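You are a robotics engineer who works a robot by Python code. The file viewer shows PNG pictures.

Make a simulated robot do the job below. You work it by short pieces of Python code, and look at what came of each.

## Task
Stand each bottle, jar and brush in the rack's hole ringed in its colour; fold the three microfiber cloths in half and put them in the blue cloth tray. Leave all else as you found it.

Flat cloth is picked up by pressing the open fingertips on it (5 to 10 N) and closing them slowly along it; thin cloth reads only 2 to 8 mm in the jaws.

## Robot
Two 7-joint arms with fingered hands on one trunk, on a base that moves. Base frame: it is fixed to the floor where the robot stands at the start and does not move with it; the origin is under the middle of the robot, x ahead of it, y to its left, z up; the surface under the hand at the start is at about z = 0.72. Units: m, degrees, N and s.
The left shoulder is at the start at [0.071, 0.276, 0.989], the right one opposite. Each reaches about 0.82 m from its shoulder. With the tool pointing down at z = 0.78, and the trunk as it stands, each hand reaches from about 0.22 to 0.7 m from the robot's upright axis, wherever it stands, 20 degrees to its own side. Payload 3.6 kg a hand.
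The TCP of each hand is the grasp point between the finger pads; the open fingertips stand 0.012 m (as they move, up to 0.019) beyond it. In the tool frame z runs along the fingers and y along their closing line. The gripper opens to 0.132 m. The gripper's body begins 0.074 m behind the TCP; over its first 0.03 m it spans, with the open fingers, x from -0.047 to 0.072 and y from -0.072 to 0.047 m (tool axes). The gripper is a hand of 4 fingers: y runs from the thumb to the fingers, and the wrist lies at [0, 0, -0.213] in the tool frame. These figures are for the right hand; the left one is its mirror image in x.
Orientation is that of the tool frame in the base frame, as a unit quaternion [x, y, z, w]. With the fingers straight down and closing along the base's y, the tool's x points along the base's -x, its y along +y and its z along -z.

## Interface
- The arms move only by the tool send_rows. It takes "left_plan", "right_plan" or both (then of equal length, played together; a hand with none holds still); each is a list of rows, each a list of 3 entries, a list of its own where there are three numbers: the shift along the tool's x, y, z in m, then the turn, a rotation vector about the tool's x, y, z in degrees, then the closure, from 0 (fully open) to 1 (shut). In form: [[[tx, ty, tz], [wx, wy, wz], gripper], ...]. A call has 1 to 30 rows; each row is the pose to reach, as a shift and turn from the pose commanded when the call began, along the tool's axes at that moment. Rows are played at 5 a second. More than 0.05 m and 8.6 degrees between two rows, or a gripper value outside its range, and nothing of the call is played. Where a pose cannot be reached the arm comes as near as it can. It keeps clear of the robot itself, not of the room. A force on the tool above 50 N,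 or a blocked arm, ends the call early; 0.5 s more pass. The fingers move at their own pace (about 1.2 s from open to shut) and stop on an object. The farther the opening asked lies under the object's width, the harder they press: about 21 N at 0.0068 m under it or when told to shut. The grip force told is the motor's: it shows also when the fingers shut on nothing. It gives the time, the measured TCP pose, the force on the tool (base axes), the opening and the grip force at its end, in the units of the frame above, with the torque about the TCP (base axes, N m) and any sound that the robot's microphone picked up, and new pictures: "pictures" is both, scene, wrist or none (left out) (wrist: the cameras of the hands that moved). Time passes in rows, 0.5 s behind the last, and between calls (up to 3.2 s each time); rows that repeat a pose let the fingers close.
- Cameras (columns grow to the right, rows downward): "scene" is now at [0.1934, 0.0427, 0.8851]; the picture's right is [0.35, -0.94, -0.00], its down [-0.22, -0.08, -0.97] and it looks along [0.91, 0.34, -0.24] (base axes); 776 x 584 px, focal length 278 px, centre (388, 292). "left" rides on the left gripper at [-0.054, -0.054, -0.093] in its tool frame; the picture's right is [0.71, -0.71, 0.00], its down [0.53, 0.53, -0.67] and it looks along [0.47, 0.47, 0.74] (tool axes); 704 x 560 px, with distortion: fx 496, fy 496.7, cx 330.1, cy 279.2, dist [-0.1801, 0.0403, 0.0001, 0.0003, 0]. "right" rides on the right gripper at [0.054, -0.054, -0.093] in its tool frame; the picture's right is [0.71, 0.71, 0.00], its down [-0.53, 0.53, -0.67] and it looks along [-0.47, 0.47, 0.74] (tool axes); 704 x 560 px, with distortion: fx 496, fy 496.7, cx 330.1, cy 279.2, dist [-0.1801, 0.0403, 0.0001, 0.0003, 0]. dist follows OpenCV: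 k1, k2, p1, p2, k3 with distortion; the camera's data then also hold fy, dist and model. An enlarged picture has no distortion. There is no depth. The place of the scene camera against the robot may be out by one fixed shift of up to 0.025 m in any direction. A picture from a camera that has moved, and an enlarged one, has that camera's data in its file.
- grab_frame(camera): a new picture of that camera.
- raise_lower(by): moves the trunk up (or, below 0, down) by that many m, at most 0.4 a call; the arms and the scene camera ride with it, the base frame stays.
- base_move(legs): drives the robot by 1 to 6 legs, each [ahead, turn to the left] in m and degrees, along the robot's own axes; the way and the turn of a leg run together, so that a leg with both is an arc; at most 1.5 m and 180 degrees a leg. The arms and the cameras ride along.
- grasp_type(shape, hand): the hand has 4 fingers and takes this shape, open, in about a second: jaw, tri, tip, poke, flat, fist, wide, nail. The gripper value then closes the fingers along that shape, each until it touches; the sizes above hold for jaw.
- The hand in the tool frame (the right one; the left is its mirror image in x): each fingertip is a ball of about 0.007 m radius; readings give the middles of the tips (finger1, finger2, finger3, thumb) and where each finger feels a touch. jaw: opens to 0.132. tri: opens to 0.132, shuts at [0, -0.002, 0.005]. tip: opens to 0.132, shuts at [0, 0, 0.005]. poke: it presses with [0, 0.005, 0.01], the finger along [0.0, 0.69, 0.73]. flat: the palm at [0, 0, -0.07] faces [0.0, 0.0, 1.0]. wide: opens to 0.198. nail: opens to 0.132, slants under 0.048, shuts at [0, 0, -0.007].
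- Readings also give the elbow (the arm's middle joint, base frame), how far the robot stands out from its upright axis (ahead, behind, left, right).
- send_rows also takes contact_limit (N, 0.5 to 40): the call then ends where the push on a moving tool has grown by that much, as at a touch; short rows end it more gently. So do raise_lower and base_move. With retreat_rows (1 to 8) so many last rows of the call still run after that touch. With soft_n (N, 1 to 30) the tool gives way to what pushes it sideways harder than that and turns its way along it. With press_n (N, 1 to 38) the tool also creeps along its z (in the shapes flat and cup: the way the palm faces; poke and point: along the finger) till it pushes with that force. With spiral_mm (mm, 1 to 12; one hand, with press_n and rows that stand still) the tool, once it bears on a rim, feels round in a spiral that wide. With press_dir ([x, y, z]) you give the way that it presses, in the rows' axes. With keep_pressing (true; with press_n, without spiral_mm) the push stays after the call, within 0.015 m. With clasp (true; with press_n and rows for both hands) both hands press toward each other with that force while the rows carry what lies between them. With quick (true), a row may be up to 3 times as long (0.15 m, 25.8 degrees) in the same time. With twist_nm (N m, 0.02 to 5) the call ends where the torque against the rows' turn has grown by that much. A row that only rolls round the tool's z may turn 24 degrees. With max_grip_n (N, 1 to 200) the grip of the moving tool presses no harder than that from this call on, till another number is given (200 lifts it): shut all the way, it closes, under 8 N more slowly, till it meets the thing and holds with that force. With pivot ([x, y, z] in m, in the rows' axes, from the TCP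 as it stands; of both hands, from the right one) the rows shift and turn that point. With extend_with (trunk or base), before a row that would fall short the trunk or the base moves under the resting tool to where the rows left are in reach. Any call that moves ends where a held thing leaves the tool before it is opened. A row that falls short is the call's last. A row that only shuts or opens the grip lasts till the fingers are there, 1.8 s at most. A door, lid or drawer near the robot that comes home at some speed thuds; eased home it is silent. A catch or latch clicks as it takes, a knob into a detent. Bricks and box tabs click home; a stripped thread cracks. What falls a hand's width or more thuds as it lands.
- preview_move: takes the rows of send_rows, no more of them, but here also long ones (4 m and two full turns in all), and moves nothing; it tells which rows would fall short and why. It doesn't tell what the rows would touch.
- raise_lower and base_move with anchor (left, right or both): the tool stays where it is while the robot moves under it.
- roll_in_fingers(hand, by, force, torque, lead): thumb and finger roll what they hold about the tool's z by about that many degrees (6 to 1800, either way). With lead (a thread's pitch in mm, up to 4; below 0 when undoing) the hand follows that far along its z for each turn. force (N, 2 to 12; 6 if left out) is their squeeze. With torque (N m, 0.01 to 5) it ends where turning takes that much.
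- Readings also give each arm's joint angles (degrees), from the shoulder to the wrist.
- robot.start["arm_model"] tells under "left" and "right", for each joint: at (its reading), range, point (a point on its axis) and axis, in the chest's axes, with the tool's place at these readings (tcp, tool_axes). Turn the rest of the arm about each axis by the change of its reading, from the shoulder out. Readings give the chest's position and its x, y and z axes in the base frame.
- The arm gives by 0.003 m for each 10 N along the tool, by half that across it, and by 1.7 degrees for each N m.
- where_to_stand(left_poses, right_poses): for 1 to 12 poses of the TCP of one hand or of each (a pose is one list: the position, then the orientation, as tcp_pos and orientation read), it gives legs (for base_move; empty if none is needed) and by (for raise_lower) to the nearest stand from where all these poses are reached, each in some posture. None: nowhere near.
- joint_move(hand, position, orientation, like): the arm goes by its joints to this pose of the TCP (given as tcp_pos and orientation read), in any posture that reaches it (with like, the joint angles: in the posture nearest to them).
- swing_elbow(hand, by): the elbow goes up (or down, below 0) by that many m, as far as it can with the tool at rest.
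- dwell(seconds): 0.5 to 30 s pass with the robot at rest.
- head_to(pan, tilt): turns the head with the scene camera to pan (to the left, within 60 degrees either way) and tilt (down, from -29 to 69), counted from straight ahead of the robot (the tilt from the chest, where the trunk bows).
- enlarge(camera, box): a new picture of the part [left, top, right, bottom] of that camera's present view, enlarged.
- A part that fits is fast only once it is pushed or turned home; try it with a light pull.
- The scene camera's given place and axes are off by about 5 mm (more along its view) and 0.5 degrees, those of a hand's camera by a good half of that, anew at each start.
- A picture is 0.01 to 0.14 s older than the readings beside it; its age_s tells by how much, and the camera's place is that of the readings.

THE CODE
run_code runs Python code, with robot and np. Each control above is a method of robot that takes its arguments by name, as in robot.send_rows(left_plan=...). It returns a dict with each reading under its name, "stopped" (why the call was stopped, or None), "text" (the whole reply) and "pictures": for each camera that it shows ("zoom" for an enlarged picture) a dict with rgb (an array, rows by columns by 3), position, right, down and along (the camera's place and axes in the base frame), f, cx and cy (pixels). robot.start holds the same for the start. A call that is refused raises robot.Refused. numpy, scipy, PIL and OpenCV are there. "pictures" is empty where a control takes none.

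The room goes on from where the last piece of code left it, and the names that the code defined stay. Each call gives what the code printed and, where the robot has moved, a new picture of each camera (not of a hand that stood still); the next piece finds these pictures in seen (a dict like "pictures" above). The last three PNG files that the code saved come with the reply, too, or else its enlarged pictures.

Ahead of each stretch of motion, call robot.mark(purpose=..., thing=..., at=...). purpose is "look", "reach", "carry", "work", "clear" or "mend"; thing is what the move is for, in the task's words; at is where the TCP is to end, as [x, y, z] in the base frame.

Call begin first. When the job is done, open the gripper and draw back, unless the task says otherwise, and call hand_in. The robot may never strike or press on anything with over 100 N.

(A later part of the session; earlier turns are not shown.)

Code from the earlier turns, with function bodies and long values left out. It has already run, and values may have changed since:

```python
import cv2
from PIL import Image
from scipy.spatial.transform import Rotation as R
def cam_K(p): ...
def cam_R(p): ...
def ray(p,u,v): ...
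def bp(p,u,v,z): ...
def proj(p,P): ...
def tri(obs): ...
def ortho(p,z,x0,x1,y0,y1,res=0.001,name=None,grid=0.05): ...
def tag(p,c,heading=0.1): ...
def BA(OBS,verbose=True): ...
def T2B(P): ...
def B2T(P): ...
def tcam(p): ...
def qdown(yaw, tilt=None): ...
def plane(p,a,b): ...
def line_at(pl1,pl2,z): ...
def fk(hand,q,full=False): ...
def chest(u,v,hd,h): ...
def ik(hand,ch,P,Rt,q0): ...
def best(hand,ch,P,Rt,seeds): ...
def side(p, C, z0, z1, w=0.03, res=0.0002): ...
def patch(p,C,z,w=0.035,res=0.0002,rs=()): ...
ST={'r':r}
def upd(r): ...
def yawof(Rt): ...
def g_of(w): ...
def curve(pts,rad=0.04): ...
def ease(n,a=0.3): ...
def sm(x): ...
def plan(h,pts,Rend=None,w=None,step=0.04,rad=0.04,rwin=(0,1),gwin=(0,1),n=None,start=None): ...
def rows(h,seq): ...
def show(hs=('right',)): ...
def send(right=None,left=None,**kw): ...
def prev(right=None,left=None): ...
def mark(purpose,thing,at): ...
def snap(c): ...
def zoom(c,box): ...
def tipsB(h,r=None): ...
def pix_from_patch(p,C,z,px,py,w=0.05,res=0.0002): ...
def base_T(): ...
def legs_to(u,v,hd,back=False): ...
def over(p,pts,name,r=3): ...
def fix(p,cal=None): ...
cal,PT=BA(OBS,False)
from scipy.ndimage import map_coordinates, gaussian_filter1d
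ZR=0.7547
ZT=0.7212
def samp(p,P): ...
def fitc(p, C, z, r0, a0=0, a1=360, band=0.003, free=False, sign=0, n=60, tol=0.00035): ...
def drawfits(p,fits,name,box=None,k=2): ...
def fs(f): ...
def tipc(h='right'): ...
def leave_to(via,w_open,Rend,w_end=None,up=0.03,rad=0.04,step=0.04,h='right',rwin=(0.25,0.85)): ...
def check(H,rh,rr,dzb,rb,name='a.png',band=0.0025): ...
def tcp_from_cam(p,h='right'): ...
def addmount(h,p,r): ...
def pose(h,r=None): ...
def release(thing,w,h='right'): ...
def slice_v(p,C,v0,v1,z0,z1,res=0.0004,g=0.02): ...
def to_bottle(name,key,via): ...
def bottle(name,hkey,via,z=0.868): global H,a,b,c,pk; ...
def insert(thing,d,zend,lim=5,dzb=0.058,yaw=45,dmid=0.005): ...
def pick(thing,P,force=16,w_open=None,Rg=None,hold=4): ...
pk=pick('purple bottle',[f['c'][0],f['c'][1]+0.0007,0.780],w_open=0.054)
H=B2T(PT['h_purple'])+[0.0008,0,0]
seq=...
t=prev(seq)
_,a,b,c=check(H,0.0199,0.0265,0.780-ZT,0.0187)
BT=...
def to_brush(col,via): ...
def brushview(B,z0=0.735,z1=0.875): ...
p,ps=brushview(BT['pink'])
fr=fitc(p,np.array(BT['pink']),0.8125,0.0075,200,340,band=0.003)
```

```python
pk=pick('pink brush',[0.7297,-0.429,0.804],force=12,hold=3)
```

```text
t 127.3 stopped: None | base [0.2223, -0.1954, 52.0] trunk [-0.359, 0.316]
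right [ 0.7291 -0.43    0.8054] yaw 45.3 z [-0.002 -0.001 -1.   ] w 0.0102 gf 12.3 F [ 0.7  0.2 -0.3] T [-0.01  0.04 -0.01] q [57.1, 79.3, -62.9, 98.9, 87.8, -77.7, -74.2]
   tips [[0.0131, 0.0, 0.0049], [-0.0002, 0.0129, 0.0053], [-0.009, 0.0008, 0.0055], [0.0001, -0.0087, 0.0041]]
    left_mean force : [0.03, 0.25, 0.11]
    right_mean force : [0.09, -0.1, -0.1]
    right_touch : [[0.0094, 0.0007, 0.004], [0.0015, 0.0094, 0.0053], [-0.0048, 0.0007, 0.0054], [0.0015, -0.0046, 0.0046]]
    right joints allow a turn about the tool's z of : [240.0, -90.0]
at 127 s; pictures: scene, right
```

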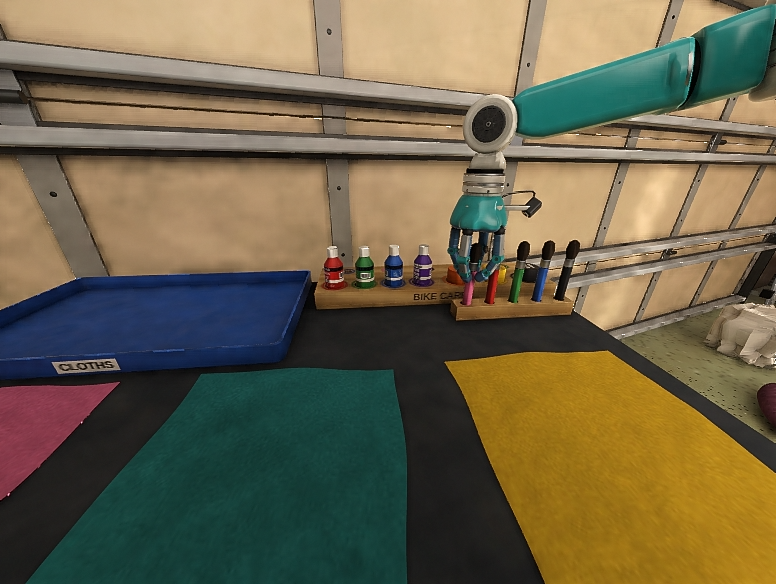

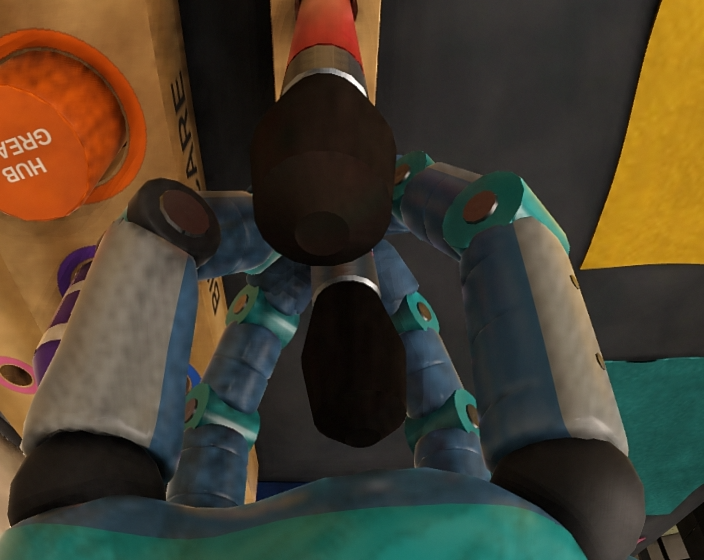

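```python
HS=B2T(PT['s_pink'])+[0.0008,0,0]
mark('carry','pink brush',[HS[0],HS[1],0.808])
seq=plan('right',[[pk[0],pk[1],0.928]],qdown(45),step=0.025)
send(seq); show()
if ST['r']['right_grip_width']>0.007 and not ST['r']['stopped']:
    upd(robot.base_move(legs=[[0,14]])); show(); print(base_T())
```

```text
t 129.2 stopped: None | base [0.2223, -0.1954, 52.0] trunk [-0.359, 0.316]
right [ 0.7304 -0.4305  0.9282] yaw 44.9 z [ 0.001 -0.    -1.   ] w 0.0103 gf 11.4 F [-0.2 -0.8 -0.5] T [-0.02 -0.   -0.04] q [68.7, 85.1, -58.5, 100.0, 97.4, -91.1, -74.7]
   tips [[0.0122, 0.0001, 0.0046], [-0.0002, 0.0129, 0.0053], [-0.009, 0.0008, 0.0055], [0.0001, -0.0087, 0.0041]]
    right_touch : [[0.0095, 0.0013, 0.0043], [0.0005, 0.0097, 0.0041], [-0.0049, 0.0007, 0.0048], [0.0021, -0.006, 0.0051]]
    right joints allow a turn about the tool's z of : [240.0, -90.0]
t 131.0 stopped: None | base [0.2309, -0.2029, 65.8] trunk [-0.359, 0.316]
right [ 0.7562 -0.2874  0.9277] yaw 59.0 z [-0.001 -0.001 -1.   ] w 0.0098 gf 12.0 F [-0.8  0.8  0.1] T [-0.02  0.01  0.01] q [68.7, 85.1, -58.4, 100.0, 97.4, -91.2, -74.7]
   tips [[0.0122, 0.0001, 0.0046], [-0.0002, 0.0129, 0.0053], [-0.009, 0.0008, 0.0055], [-0.0001, -0.0095, 0.0049]]
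    right_touch : [[0.0088, 0.0009, 0.0044], [0.0011, 0.0098, 0.0042], [-0.0047, 0.0006, 0.005], [0.0008, -0.0057, 0.0049]]
(np.float64(0.13278158277272661), np.float64(-0.2772224220303429), 42.699999999999996)
at 131 s; pictures: scene, right, left
```

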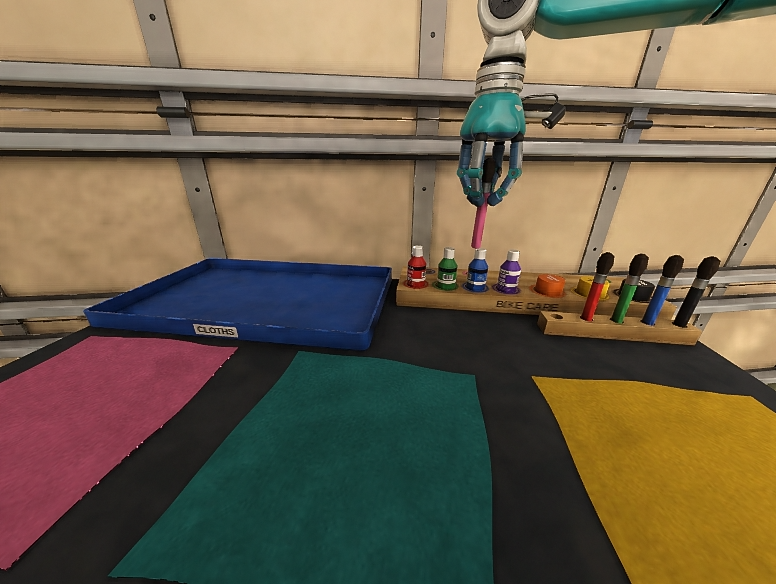

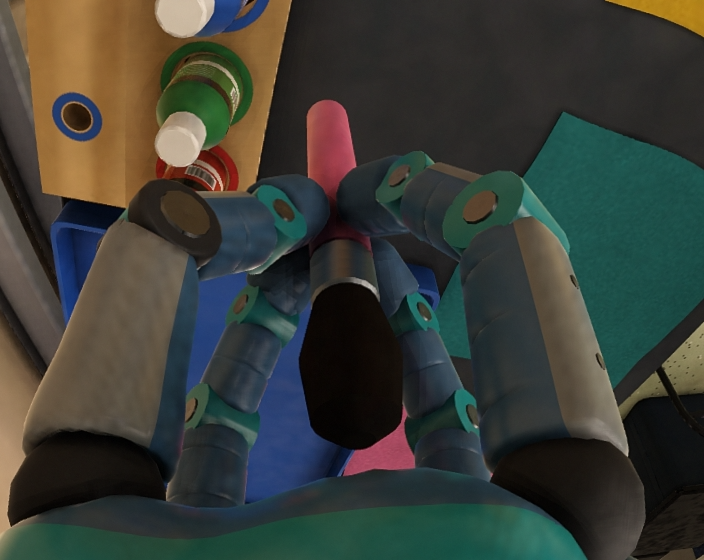

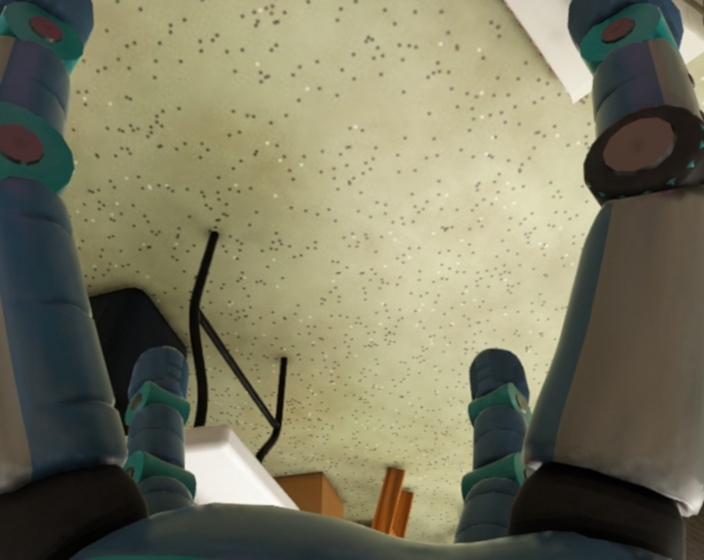

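```python
tp,Rt=pose('right')
p,ps=brushview(tp,tp[2]-0.095,tp[2]+0.06)
def axis_plane(p,C,zs,w=0.016,col=None):
    # centre of the handle across the view at several heights -> points, and the plane through the camera
    d=np.array(C[:2])-p['position'][:2]; d/=np.linalg.norm(d); n=np.array([d[1],-d[0],0]); ws=np.arange(-w,w,0.0001); out=[]
    for z in zs:
        P=np.array([C[0],C[1],z])+ws[:,None]*n; c,ok=samp(p,P)
        g=np.linalg.norm(gaussian_filter1d(np.log(c+12),2.5,axis=0,order=1),axis=1)
        bestv=max(((min(g[i],g[j])+0.3*(g[i]+g[j]),i,j) for i in range(len(ws)) for j in range(i+135,min(i+160,len(ws)))))
        out.append((z,(ws[bestv[1]]+ws[bestv[2]])/2,ws[bestv[2]]-ws[bestv[1]]))
    return np.array(out),n
o,n=axis_plane(ps,tp,tp[2]+np.arange(-0.072,-0.02,0.005)); print(o.round(4),n)
o2,n2=axis_plane(p,tp,tp[2]+np.array([-0.09,-0.08,-0.07,-0.06,-0.05,-0.04,0.0,0.004,0.008])); print(o2.round(4),n2)
print(tp,tipc())
```

```text
[[0.8557 0.0018 0.0148]
 [0.8607 0.0019 0.0148]
 [0.8657 0.002  0.0148]
 [0.8707 0.0021 0.0149]
 [0.8757 0.0023 0.0148]
 [0.8807 0.0024 0.0148]
 [0.8857 0.0025 0.0149]
 [0.8907 0.0026 0.0149]
 [0.8957 0.0027 0.0149]
 [0.9007 0.0028 0.0149]
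 [0.9057 0.003  0.0148]] [-0.1748254  -0.98459945  0.        ]
[[ 8.377e-01  3.000e-04  1.500e-02]
 [ 8.477e-01  0.000e+00  1.590e-02]
 [ 8.577e-01 -5.000e-04  1.590e-02]
 [ 8.677e-01 -8.000e-04  1.590e-02]
 [ 8.777e-01 -1.200e-03  1.580e-02]
 [ 8.877e-01 -7.000e-04  1.370e-02]
 [ 9.277e-01 -3.500e-03  1.590e-02]
 [ 9.317e-01 -3.700e-03  1.590e-02]
 [ 9.357e-01 -3.800e-03  1.590e-02]] [0.9716408  0.23646174 0.        ]
[ 0.75615911 -0.28741953  0.92774323] [ 0.75387799 -0.28791602  0.9277452 ]
at 131 s; pictures: a.png
```

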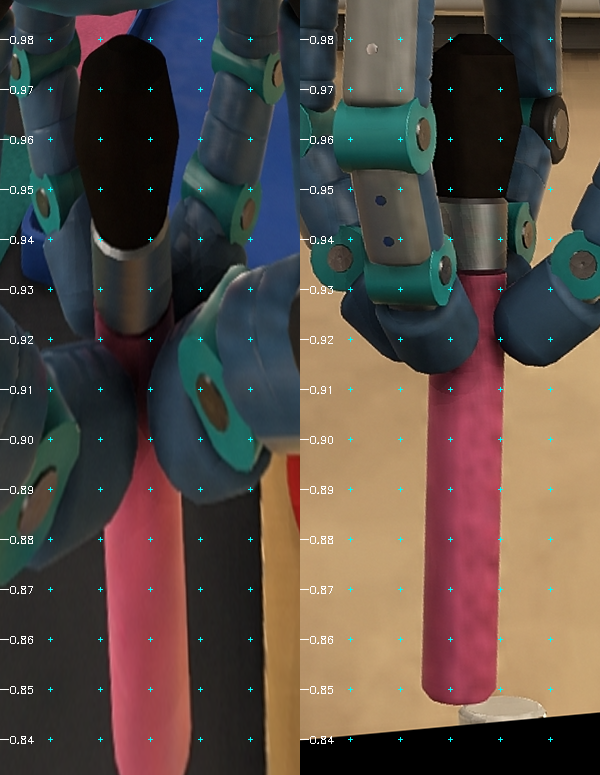

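```python
def lean_from(o,n,o2,n2):
    def slope(o):
        g=o[:,2]>0.0142; z,x=o[g,0],o[g,1]
        k=np.median([(x[j]-x[i])/(z[j]-z[i]) for i in range(len(z)) for j in range(i+1,len(z))]); return -k
    a=np.linalg.solve(np.array([n[:2],n2[:2]]),[slope(o),slope(o2)]); d=np.array([a[0],a[1],-1]); return d/np.linalg.norm(d)
def upright(ax_tool,yaw=45):
    R0=qdown(yaw); d=R0.apply(ax_tool); v=np.cross(d,[0,0,-1]); return R.from_rotvec(v/np.linalg.norm(v)*np.arcsin(np.linalg.norm(v)))*R0
d=lean_from(o,n,o2,n2); AX=Rt.inv().apply(d); print('lean',d.round(3))
DZ=0.079
fb=fitc(p,tp+[0.0007,0.0007,0],tp[2]-DZ,0.0074,220,350,band=0.003); print(fs(fb),(tipc()+d*(DZ-0.005)).round(4))
BOT=Rt.inv().apply(np.r_[fb['c'],tp[2]-DZ]-tp); Rg=upright(AX); off=Rg.apply(BOT); print('bottom in tool',BOT.round(4),off.round(4))
T=[HS[0]-off[0],HS[1]-off[1]]
seq=plan('right',[T+[0.928],T+[ZR+DZ+0.011]],Rg,rad=0.035,step=0.028,rwin=(0,0.7))
t=prev(seq)
if t.startswith('every'): send(seq); show()
def checkb(H):
    p=tcam(snap('right')); tp,Rt=pose('right'); bt=tp+Rt.apply(BOT)
    a=fitc(p,H,ZR,0.009,200,340,band=0.0025,sign=1); b=fitc(p,H,ZR,0.0157,130,410,band=0.003,n=90); b2=fitc(p,H,ZR,0.0157,130,410,band=0.003,n=90,free=True)
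    c=fitc(p,bt,bt[2],0.0074,210,330,band=0.002)
    print('tcp',tp.round(4),'bottom by hand',bt.round(4),'hole est',H.round(4)); print('hole',fs(a),'\nring',fs(b),fs(b2),'\nbottom',fs(c))
    drawfits(p,[a,b,c],'a.png',[250,40,410,190],k=5); return a,b,c,bt
a,b,c,bt=checkb(HS)
```

```text
lean [ 0.039  0.018 -0.999]
([0.7569, -0.2893], 0.0074, 60, 0.11) [ 0.7568 -0.2866  0.8538]
bottom in tool [ 0.0012 -0.0016  0.079 ] [-0.0031 -0.0026 -0.0789]
every row is in reach
right fingertips at the last pose, as now bent (base frame): [[0.941, 0.057, 0.841], [0.934, 0.074, 0.84], [0.949, 0.078, 0.839], [0.954, 0.066, 0.839]]
t 133.5 stopped: None | base [0.2309, -0.2029, 65.9] trunk [-0.359, 0.316]
right [ 0.8971 -0.3067  0.8448] yaw 45.0 z [-0.041 -0.003 -0.999] w 0.0097 gf 11.7 F [-0.2  0.4 -0.5] T [ 0.04  0.   -0.01] q [67.0, 66.6, -60.5, 51.9, 90.0, -88.8, -93.4]
   tips [[0.0122, 0.0001, 0.0046], [-0.0003, 0.0132, 0.0035], [-0.009, 0.0008, 0.0055], [-0.0001, -0.0095, 0.0049]]
    right_touch : [[0.0092, 0.0004, 0.0034], [0.0009, 0.0093, 0.0043], [-0.0049, 0.0014, 0.005], [0.0011, -0.0053, 0.0049]]
    right joints allow a turn about the tool's z of : [260.0, -70.0]
tcp [ 0.8971 -0.3067  0.8448] bottom by hand [ 0.8942 -0.3089  0.7658] hole est [ 0.893  -0.3093  0.7547]
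hole ([0.8926, -0.3091], 0.009, 60, 0.05) 
ring ([0.8925, -0.3092], 0.0157, 88, 0.15) ([0.8925, -0.3092], np.float64(0.0157), 88, 0.15) 
bottom ([0.8929, -0.3082], 0.0074, 60, 0.05)
at 134 s; pictures: scene, right, a.png
```

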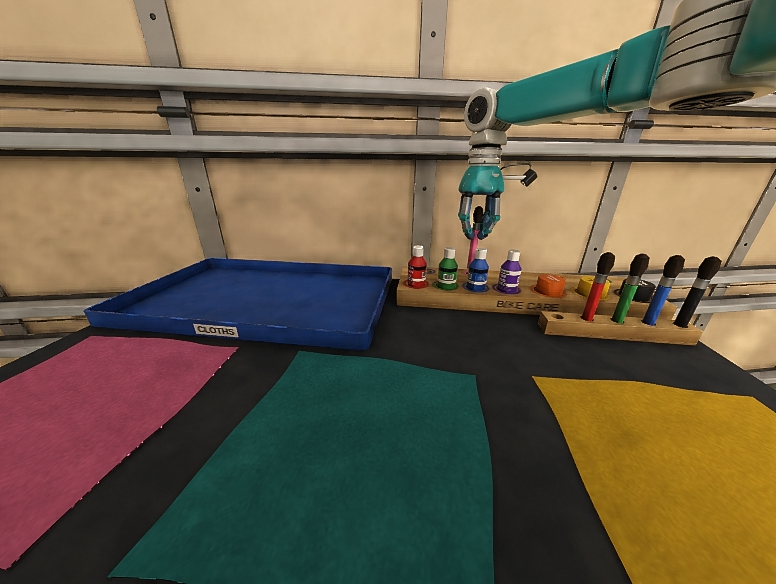

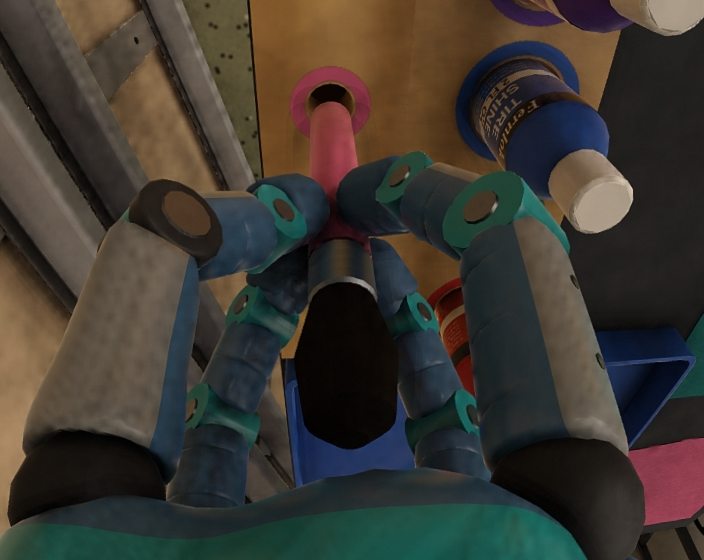

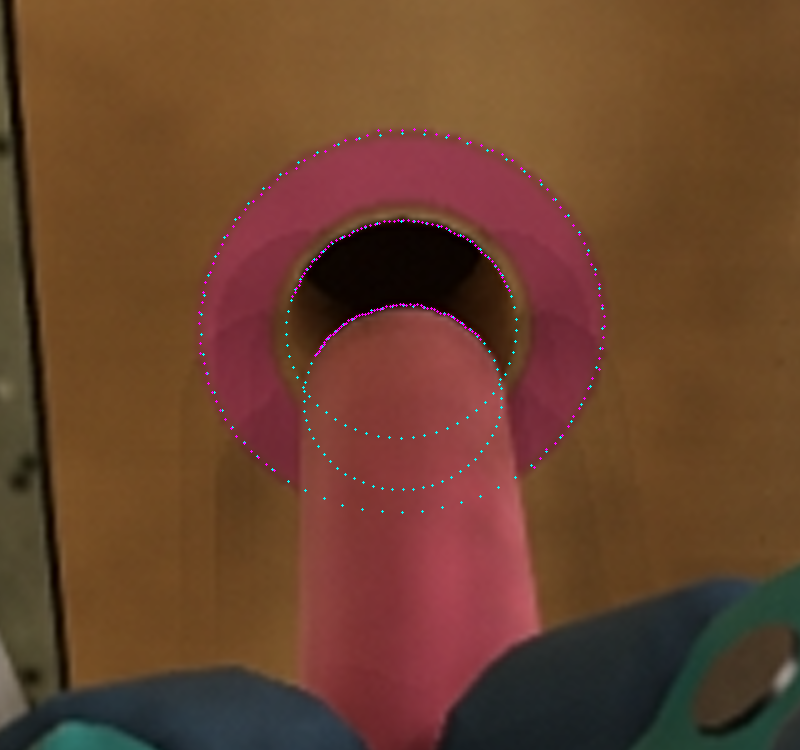

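```python
show()
tp,Rt=pose('right')
uv=proj(tcam(snap('scene')),[0.892,-0.33,0.785])[0]
Zc=zoom('scene',[uv[0]-80,uv[1]-60,uv[0]+80,uv[1]+60]); ps=tcam(Zc)
o,n=axis_plane(ps,[0.8926,-0.3091],np.arange(0.800,0.828,0.004)); print(o.round(4),n)
im=Zc['rgb'].copy()
for k in('s_blue','s_black','s_pink','h_orange'):
    u_=proj(ps,B2T(PT[k]))[0]; cv2.drawMarker(im,(int(round(u_[0])),int(round(u_[1]))),(0,255,255),cv2.MARKER_CROSS,9,1)
for k in('h_red','h_green','h_blue','h_purple'):
    u_=proj(ps,B2T(PT[k])+[0.0007,0,0.072])[0]; cv2.drawMarker(im,(int(round(u_[0])),int(round(u_[1]))),(255,0,255),cv2.MARKER_CROSS,9,1)
for z in np.arange(0.76,0.9,0.01):
    u_=proj(ps,[0.8926,-0.3091,z])[0]; cv2.circle(im,(int(round(u_[0])),int(round(u_[1]))),1,(0,255,0),-1)
Image.fromarray(im).resize((1164,876),Image.BICUBIC).save('a.png')
```

```text
t 133.5 stopped: None | base [0.2309, -0.2029, 65.9] trunk [-0.359, 0.316]
right [ 0.8971 -0.3067  0.8448] yaw 45.0 z [-0.041 -0.003 -0.999] w 0.0097 gf 11.7 F [-0.2  0.4 -0.5] T [ 0.04  0.   -0.01] q [67.0, 66.6, -60.5, 51.9, 90.0, -88.8, -93.4]
   tips [[0.0122, 0.0001, 0.0046], [-0.0003, 0.0132, 0.0035], [-0.009, 0.0008, 0.0055], [-0.0001, -0.0095, 0.0049]]
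    right_touch : [[0.0092, 0.0004, 0.0034], [0.0009, 0.0093, 0.0043], [-0.0049, 0.0014, 0.005], [0.0011, -0.0053, 0.0049]]
    right joints allow a turn about the tool's z of : [260.0, -70.0]
[[ 8.00e-01 -1.50e-03  1.35e-02]
 [ 8.04e-01 -1.40e-03  1.35e-02]
 [ 8.08e-01  1.00e-04  1.59e-02]
 [ 8.12e-01 -5.00e-04  1.48e-02]
 [ 8.16e-01 -3.00e-04  1.46e-02]
 [ 8.20e-01 -4.00e-04  1.47e-02]
 [ 8.24e-01 -3.00e-04  1.48e-02]] [-0.17107002 -0.98525887  0.        ]
at 134 s; pictures: a.png
```

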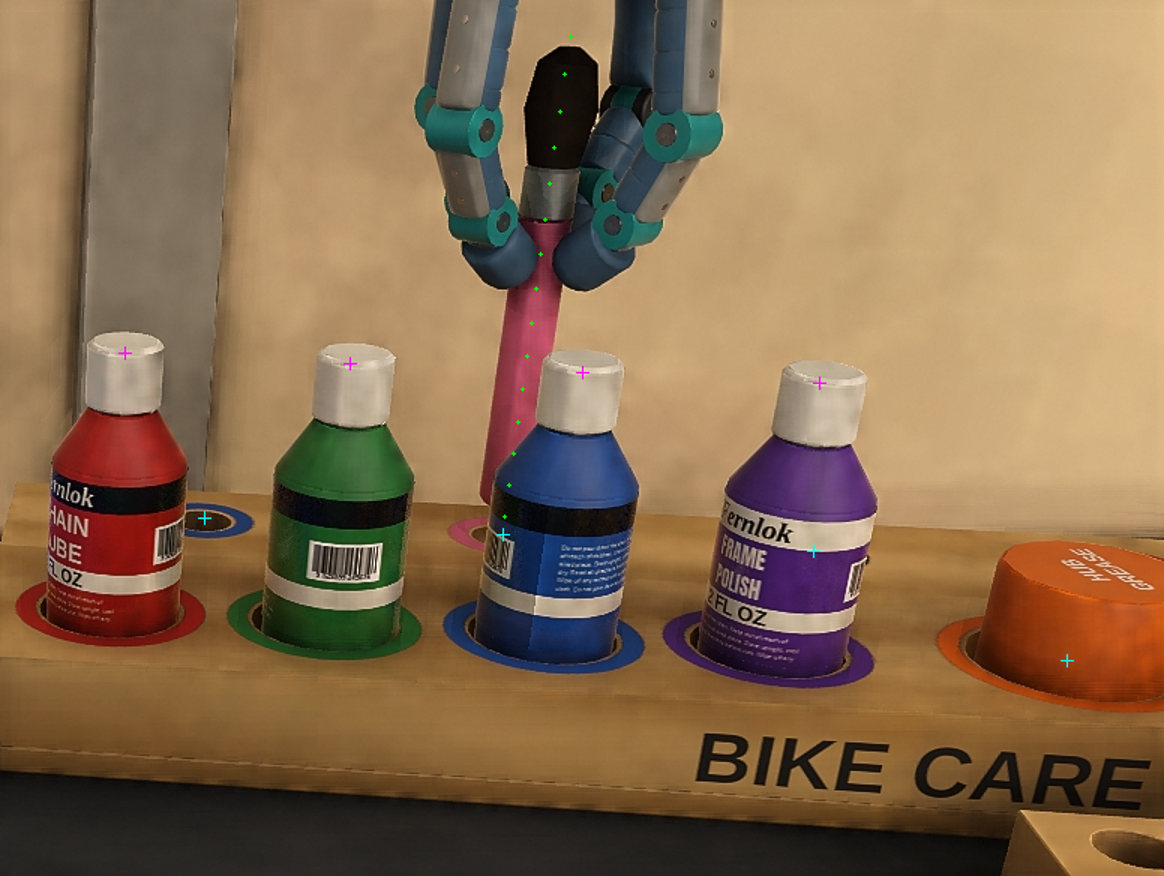

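```python
def insertb(thing,d,Rg,zend=0.801):
    p0,R0=pose('right'); T=[p0[0]+d[0],p0[1]+d[1]]
    mark('carry',thing,T+[zend+0.003])
    seq=plan('right',[T+[p0[2]-0.004],T+[zend]],R0,step=0.006,rad=0.002)
    send(seq,contact_limit=3.5); show(); print('aim',np.round(T,4))
insertb('pink brush',(a['c']+b['c'])/2-c['c'],Rg)
```

```text
t 136.1 stopped: stopped in row 10 (right hand): the force on the tool changed by as much as was asked; the commanded pose now lies on the row's line, as far along as the tool got | base [0.2309, -0.2029, 65.8] trunk [-0.359, 0.317]
right [ 0.896 -0.306  0.808] yaw 45.0 z [-0.041 -0.001 -0.999] w 0.011 gf 10.0 F [0.1 0.4 0.1] T [ 0.02  0.02 -0.02] q [64.8, 64.9, -63.1, 50.4, 91.1, -84.2, -94.2]
   tips [[0.0122, 0.0001, 0.0046], [-0.0003, 0.0132, 0.0035], [-0.0102, -0.0007, 0.0055], [0.0002, -0.0097, 0.0058]]
    right_touch : [[0.0092, 0.001, 0.0041], [0.001, 0.0091, 0.0036], [-0.0051, 0.0011, 0.0054], [0.0006, -0.0053, 0.0053]]
    right joints allow a turn about the tool's z of : [260.0, -70.0]
    stopped in row 10 (right hand) : the force on the tool changed by as much as was asked; the commanded pose now lies on the row's line, as far along as the tool got
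aim [ 0.8967 -0.3076]
at 136 s; pictures: scene, right
```

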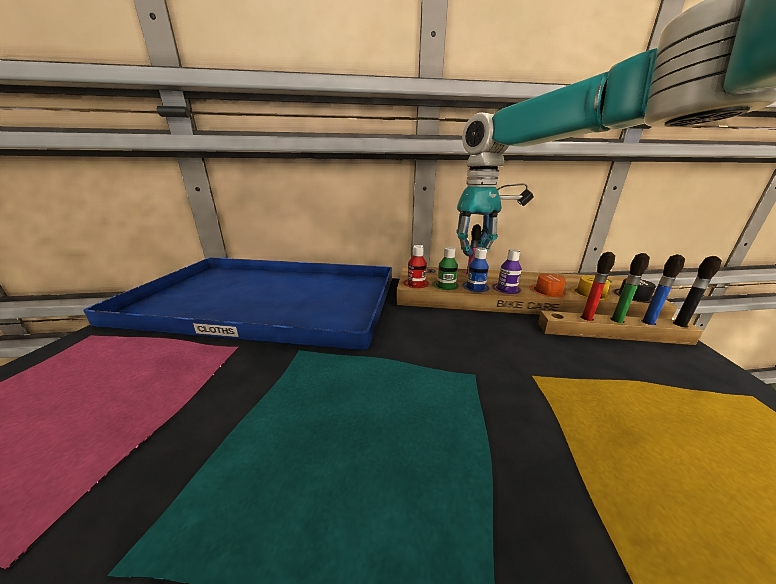

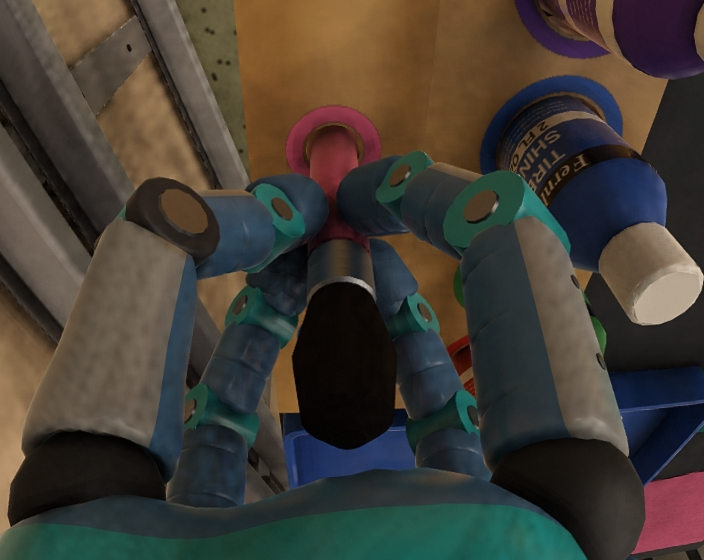

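```python
def to_brush(col,via):
    B=np.array(BT[col]+[0.857])
    mark('reach',col+' brush',[B[0],B[1],0.878])
    seq=plan('right',via+[[B[0],B[1],via[-1][2]],[B[0],B[1],0.878]],qdown(45),w=0.038,rad=0.025,rwin=(0.3,0.9),gwin=(0.4,0.9))
    t=robot.preview_move(right_plan=rows('right',seq))['text']
    if not t.startswith('every'): print(t); return None
    send(seq); show()
    p,ps=brushview(B)
    fr=fitc(p,B,0.826,0.0075,200,340,band=0.003,sign=1); print(B,fs(fr))
    o,n=axis_plane(ps,B,np.arange(0.79,0.82,0.005)); print('scene offset',np.median(o[:,1]).round(4),n.round(2))
    return fr
p0=release('pink brush',0.046)
fr=to_brush('red',[[p0[0],p0[1],0.905]])
```

```text
t 141.0 stopped: None | base [0.2309, -0.2029, 65.8] trunk [-0.359, 0.317]
right [ 0.7302 -0.4749  0.8793] yaw 44.9 z [-0.005 -0.005 -1.   ] w 0.0374 gf 0.1 F [ 0.3  0.1 -0.1] T [ 0.01 -0.01  0.05] q [47.7, 117.8, -64.4, 114.7, 107.1, -65.6, -82.0]
   tips [[0.0249, -0.0001, 0.0043], [0.0007, 0.027, 0.0053], [-0.026, 0.0003, 0.0054], [-0.0001, -0.0256, 0.0063]]
    right joints allow a turn about the tool's z of : [250.0, -90.0]
[ 0.7285 -0.4735  0.857 ] ([0.7313, -0.4742], 0.0075, 60, 0.16)
scene offset 0.0004 [-0.53 -0.85  0.  ]
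at 141 s; pictures: scene, right, a.png
```

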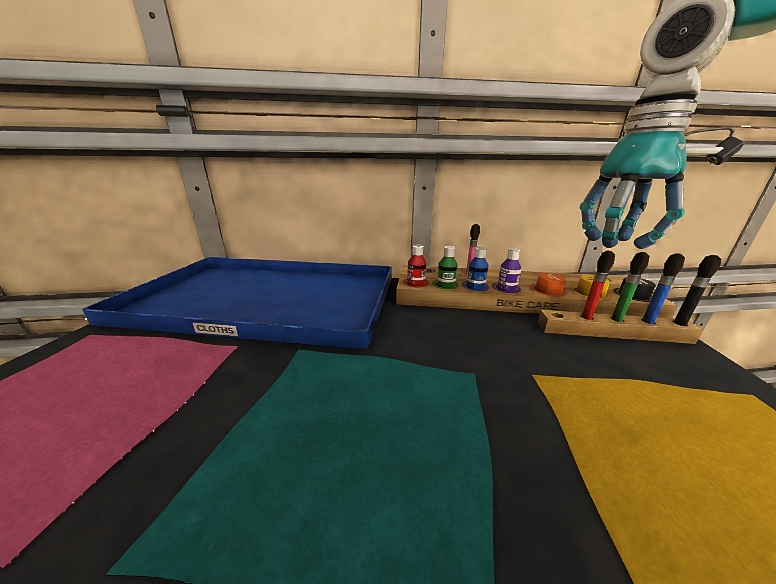

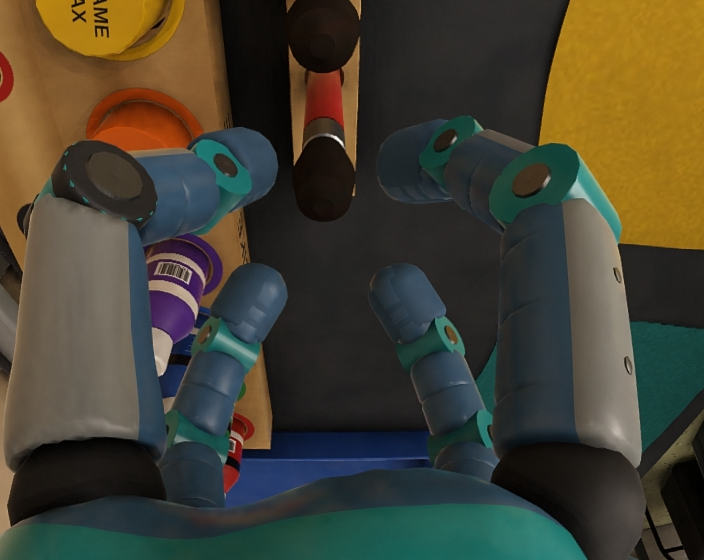

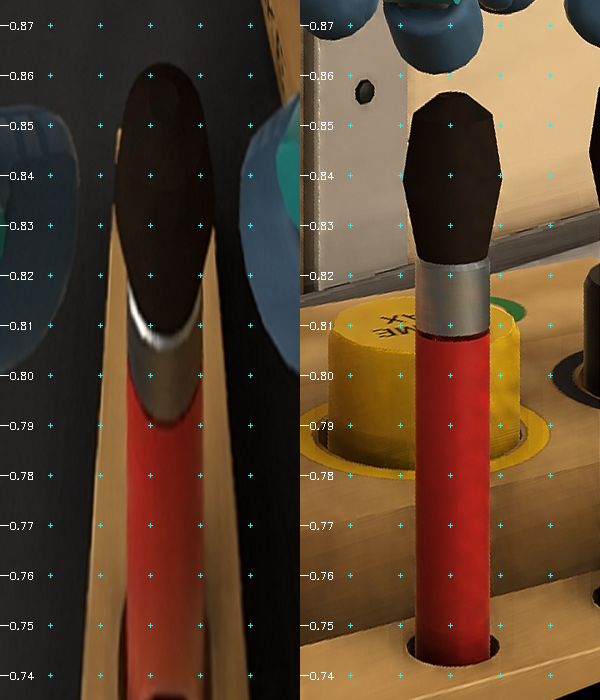

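```python
def brush(col,via=[],z=0.897):
    global pk,HS,a,b,c,bt,BOT,LEAN
    pk=pick(col+' brush',[fr['c'][0],fr['c'][1],0.804],force=12,hold=3)
    r=ST['r']
    if not(0.007<r['right_grip_width']<0.017 and r['right_gripper_force']>7): print('check grip'); return
    HS=B2T(PT['s_'+col])+[0.0008,0,0]
    mark('carry',col+' brush',[HS[0],HS[1],0.807])
    zz=via[-1][2] if via else z
    seq=plan('right',[[pk[0],pk[1],z]]+via+[[HS[0],HS[1],zz],[HS[0],HS[1],ZR+DZ+0.014]],qdown(45),rad=[0.022]+[0.08]*len(via)+[0.03],step=0.03)
    t=robot.preview_move(right_plan=rows('right',seq))['text']
    if not t.startswith('every'): print(t); return
    send(seq); show()
    measure_brush()
def measure_brush():
    global a,b,c,bt,BOT,LEAN
    tp,Rt=pose('right'); tc=tipc()
    p,ps=brushview(tp,tp[2]-0.10,tp[2]+0.06); Image.open('a.png').save('b.png')
    o,n=axis_plane(ps,tp,tp[2]+np.arange(-0.062,-0.02,0.005))
    o2,n2=axis_plane(p,tp,tp[2]+np.array([-0.085,-0.08,-0.07,-0.06,-0.055,0.0,0.004,0.008]))
    print(o[:,1:].T.round(4),'\n',o2[:,1:].T.round(4))
    LEAN=lean_from(o,n,o2,n2); print('lean',LEAN.round(3),'tips centre',tc.round(4))
    BOT=Rt.inv().apply(tc+LEAN*(DZ-0.005)+[0,-0.001,-0.005]-tp)
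    a,b,c,bt=checkb(HS)
brush('red')
```

```text
t 144.4 stopped: None | base [0.2309, -0.2029, 65.8] trunk [-0.359, 0.317]
right [ 0.7302 -0.474   0.8024] yaw 44.9 z [ 0.001 -0.005 -1.   ] w 0.0063 gf 9.1 F [-0.1  0.5  0.3] T [ 0.    0.01 -0.02] q [41.7, 110.6, -68.7, 113.3, 98.5, -55.9, -77.8]
   tips [[0.0109, 0.0007, 0.0051], [-0.0004, 0.0135, 0.0057], [-0.0114, -0.0003, 0.0066], [0.0007, -0.0085, 0.0048]]
    left_mean force : [0.31, 0.11, 0.42]
    right_mean force : [0.4, -0.02, 0.39]
    right_touch : [[0.0065, 0.0003, 0.0056], [0.0005, 0.0102, 0.0059], [-0.0075, 0.001, 0.0062], [-0.0005, -0.0057, 0.0048]]
    right joints allow a turn about the tool's z of : [250.0, -90.0]
check grip
at 144 s; pictures: scene, right
```

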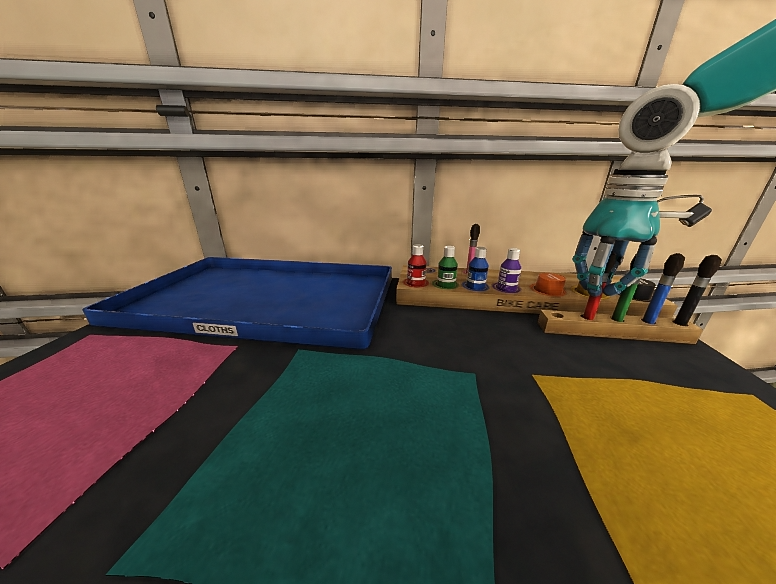

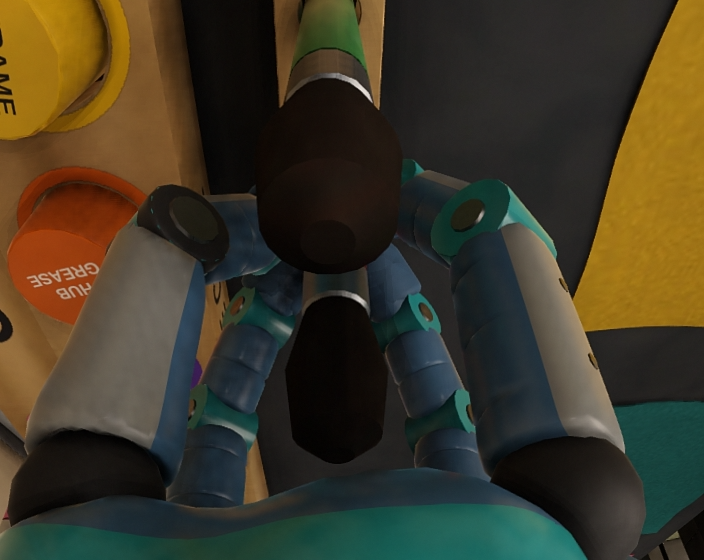

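```python
def carryb(col,via=[],z=0.897):
    global HS
    HS=B2T(PT['s_'+col])+[0.0008,0,0]
    mark('carry',col+' brush',[HS[0],HS[1],0.807])
    zz=via[-1][2] if via else z
    seq=plan('right',[[pk[0],pk[1],z]]+via+[[HS[0],HS[1],zz],[HS[0],HS[1],ZR+DZ+0.014]],qdown(45),rad=[0.022]+[0.08]*len(via)+[0.03],step=0.028)
    t=robot.preview_move(right_plan=rows('right',seq))['text']
    if not t.startswith('every'): print(t); return
    send(seq); show()
    if not ST['r']['stopped']: measure_brush()
DZ=0.078
carryb('red')
```

```text
t 147.5 stopped: None | base [0.2309, -0.2029, 65.8] trunk [-0.359, 0.317]
right [ 0.8922 -0.4901  0.8451] yaw 44.9 z [ 0.001  0.002 -1.   ] w 0.0063 gf 8.7 F [ 0.5 -0.1 -0.1] T [ 0.01 -0.01  0.03] q [52.0, 91.4, -62.5, 65.6, 102.9, -77.8, -105.8]
   tips [[0.0109, 0.0007, 0.0051], [0.0002, 0.0151, 0.0055], [-0.0114, -0.0003, 0.0066], [0.0007, -0.0085, 0.0048]]
    right_touch : [[0.0068, 0.0008, 0.0052], [-0.0003, 0.0115, 0.0061], [-0.007, 0.0014, 0.0054], [0.0003, -0.0043, 0.0052]]
    right joints allow a turn about the tool's z of : [280.0, -60.0]
[[0.003  0.0029 0.0028 0.0026 0.0025 0.0023 0.0022 0.002  0.0019]
 [0.0149 0.0148 0.0148 0.0148 0.0148 0.0148 0.0148 0.0147 0.0148]] 
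 [[-0.0026 -0.0026 -0.0024 -0.0031 -0.0031 -0.0019 -0.002  -0.0019]
 [ 0.0156  0.0157  0.0157  0.0139  0.0138  0.0154  0.0137  0.0152]]
lean [-0.008 -0.029 -1.   ] tips centre [ 0.89   -0.4875  0.8452]
tcp [ 0.8922 -0.4901  0.8451] bottom by hand [ 0.8894 -0.4907  0.7672] hole est [ 0.8919 -0.4895  0.7546]
hole ([0.8916, -0.4902], 0.009, 60, 0.07) 
ring ([0.8915, -0.4903], 0.0157, 87, 0.1) ([0.8915, -0.4903], np.float64(0.0156), 87, 0.1) 
bottom ([0.8896, -0.4923], 0.0074, 57, 0.17)
at 147 s; pictures: scene, right, b.png, a.png
```

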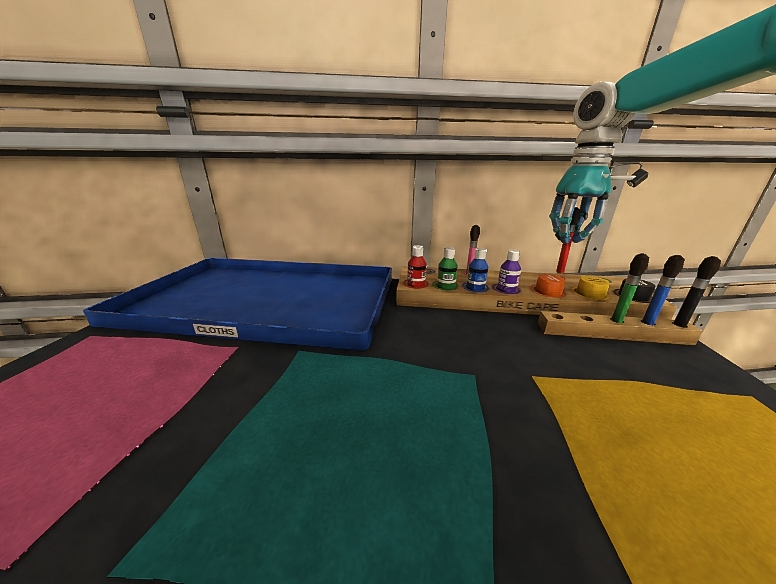

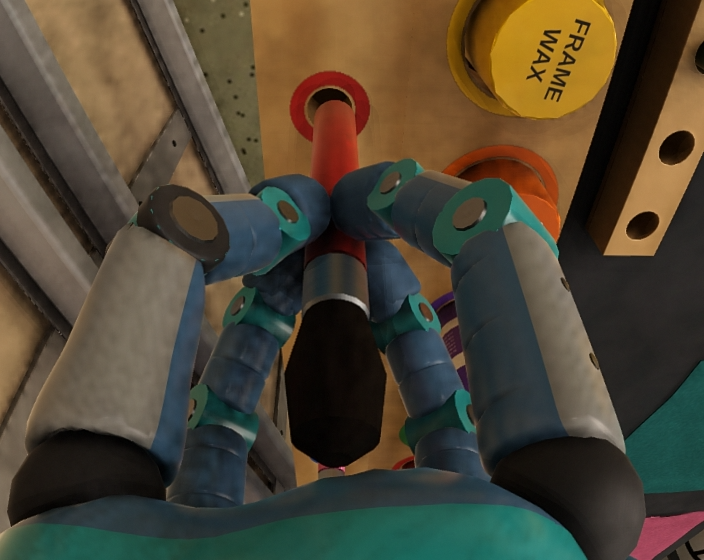

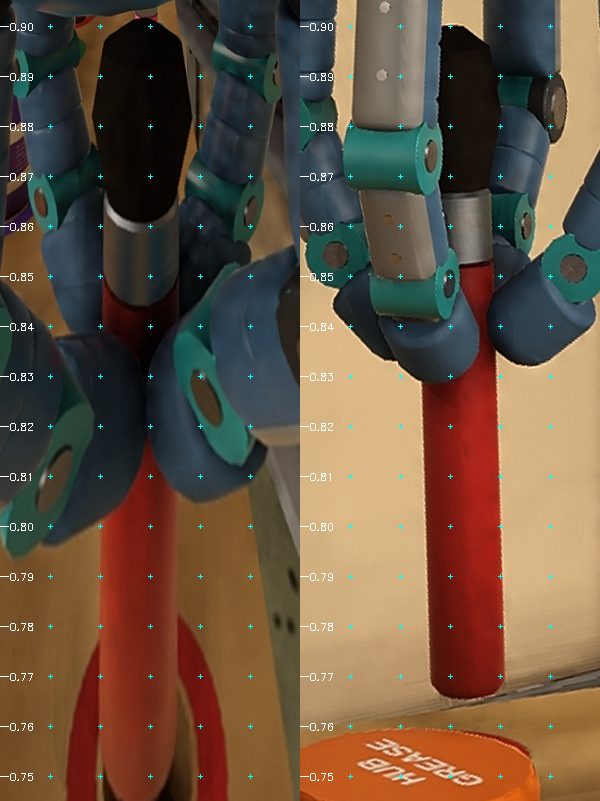

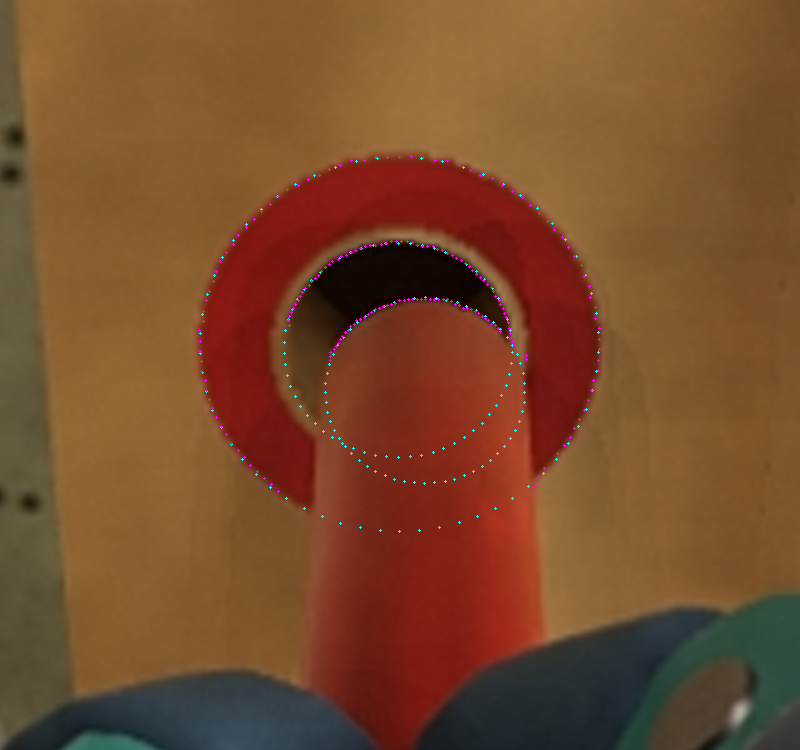

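```python
def insertb(thing):
    p0,R0=pose('right'); bot=R0.inv().apply(np.r_[c['c'],c['z']]-p0); Hc=(a['c']+b['c'])/2
    Rg=upright(R0.inv().apply(LEAN)); off=Rg.apply(bot); T=[Hc[0]-off[0],Hc[1]-off[1]]
    zend=0.7235+DZ
    mark('carry',thing,T+[zend+0.004])
    s1=plan('right',[T+[p0[2]-0.005]],Rg,n=2)
    s2=plan('right',[T+[zend]],Rg,step=0.007,start=(s1[-1][0],Rg))
    send(s1+s2,contact_limit=3.5); show(); print('aim',np.round(T,4))
    return pose('right')[0][2]<zend+0.011
if insertb('red brush'):
    p0=release('red brush',0.046)
    fr=to_brush('green',[[p0[0],p0[1],0.905]])
```

```text
t 150.2 stopped: stopped in row 9 (right hand): the force on the tool changed by as much as was asked; the commanded pose now lies on the row's line, as far along as the tool got | base [0.2309, -0.2029, 65.8] trunk [-0.359, 0.316]
right [ 0.8947 -0.4899  0.8058] yaw 45.4 z [ 0.01   0.035 -0.999] w 0.0054 gf 9.2 F [ 0.1 -0.6  2.1] T [-0.01  0.02  0.01] q [47.3, 89.0, -62.2, 64.0, 104.4, -71.8, -108.0]
   tips [[0.0109, 0.0007, 0.0051], [-0.0002, 0.0145, 0.0063], [-0.0114, -0.0003, 0.0066], [0.0003, -0.0085, 0.006]]
    right_touch : [[0.007, 0.0004, 0.0051], [-0.0002, 0.0106, 0.0058], [-0.0075, 0.0007, 0.006], [0.0005, -0.0041, 0.006]]
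    right joints allow a turn about the tool's z of : [280.0, -60.0]
    stopped in row 9 (right hand) : the force on the tool changed by as much as was asked; the commanded pose now lies on the row's line, as far along as the tool got
aim [ 0.8935 -0.4903]
t 154.6 stopped: None | base [0.2309, -0.2029, 65.8] trunk [-0.359, 0.316]
right [ 0.7268 -0.5167  0.8789] yaw 44.9 z [ 0.     0.005 -1.   ] w 0.0377 gf 0.0 F [-0.3  0.2 -0.7] T [ 0.03 -0.01 -0.01] q [43.8, 123.8, -67.8, 114.2, 111.3, -59.4, -90.8]
   tips [[0.0262, 0.0004, 0.0052], [0.0003, 0.0262, 0.0047], [-0.0253, -0.0006, 0.005], [0.0002, -0.0257, 0.0066]]
    right joints allow a turn about the tool's z of : [290.0, -80.0]
[ 0.7285 -0.5185  0.857 ] ([0.7298, -0.5191], 0.0075, 60, 0.16)
scene offset 0.0007 [-0.58 -0.81  0.  ]
at 155 s; pictures: scene, right, a.png
```

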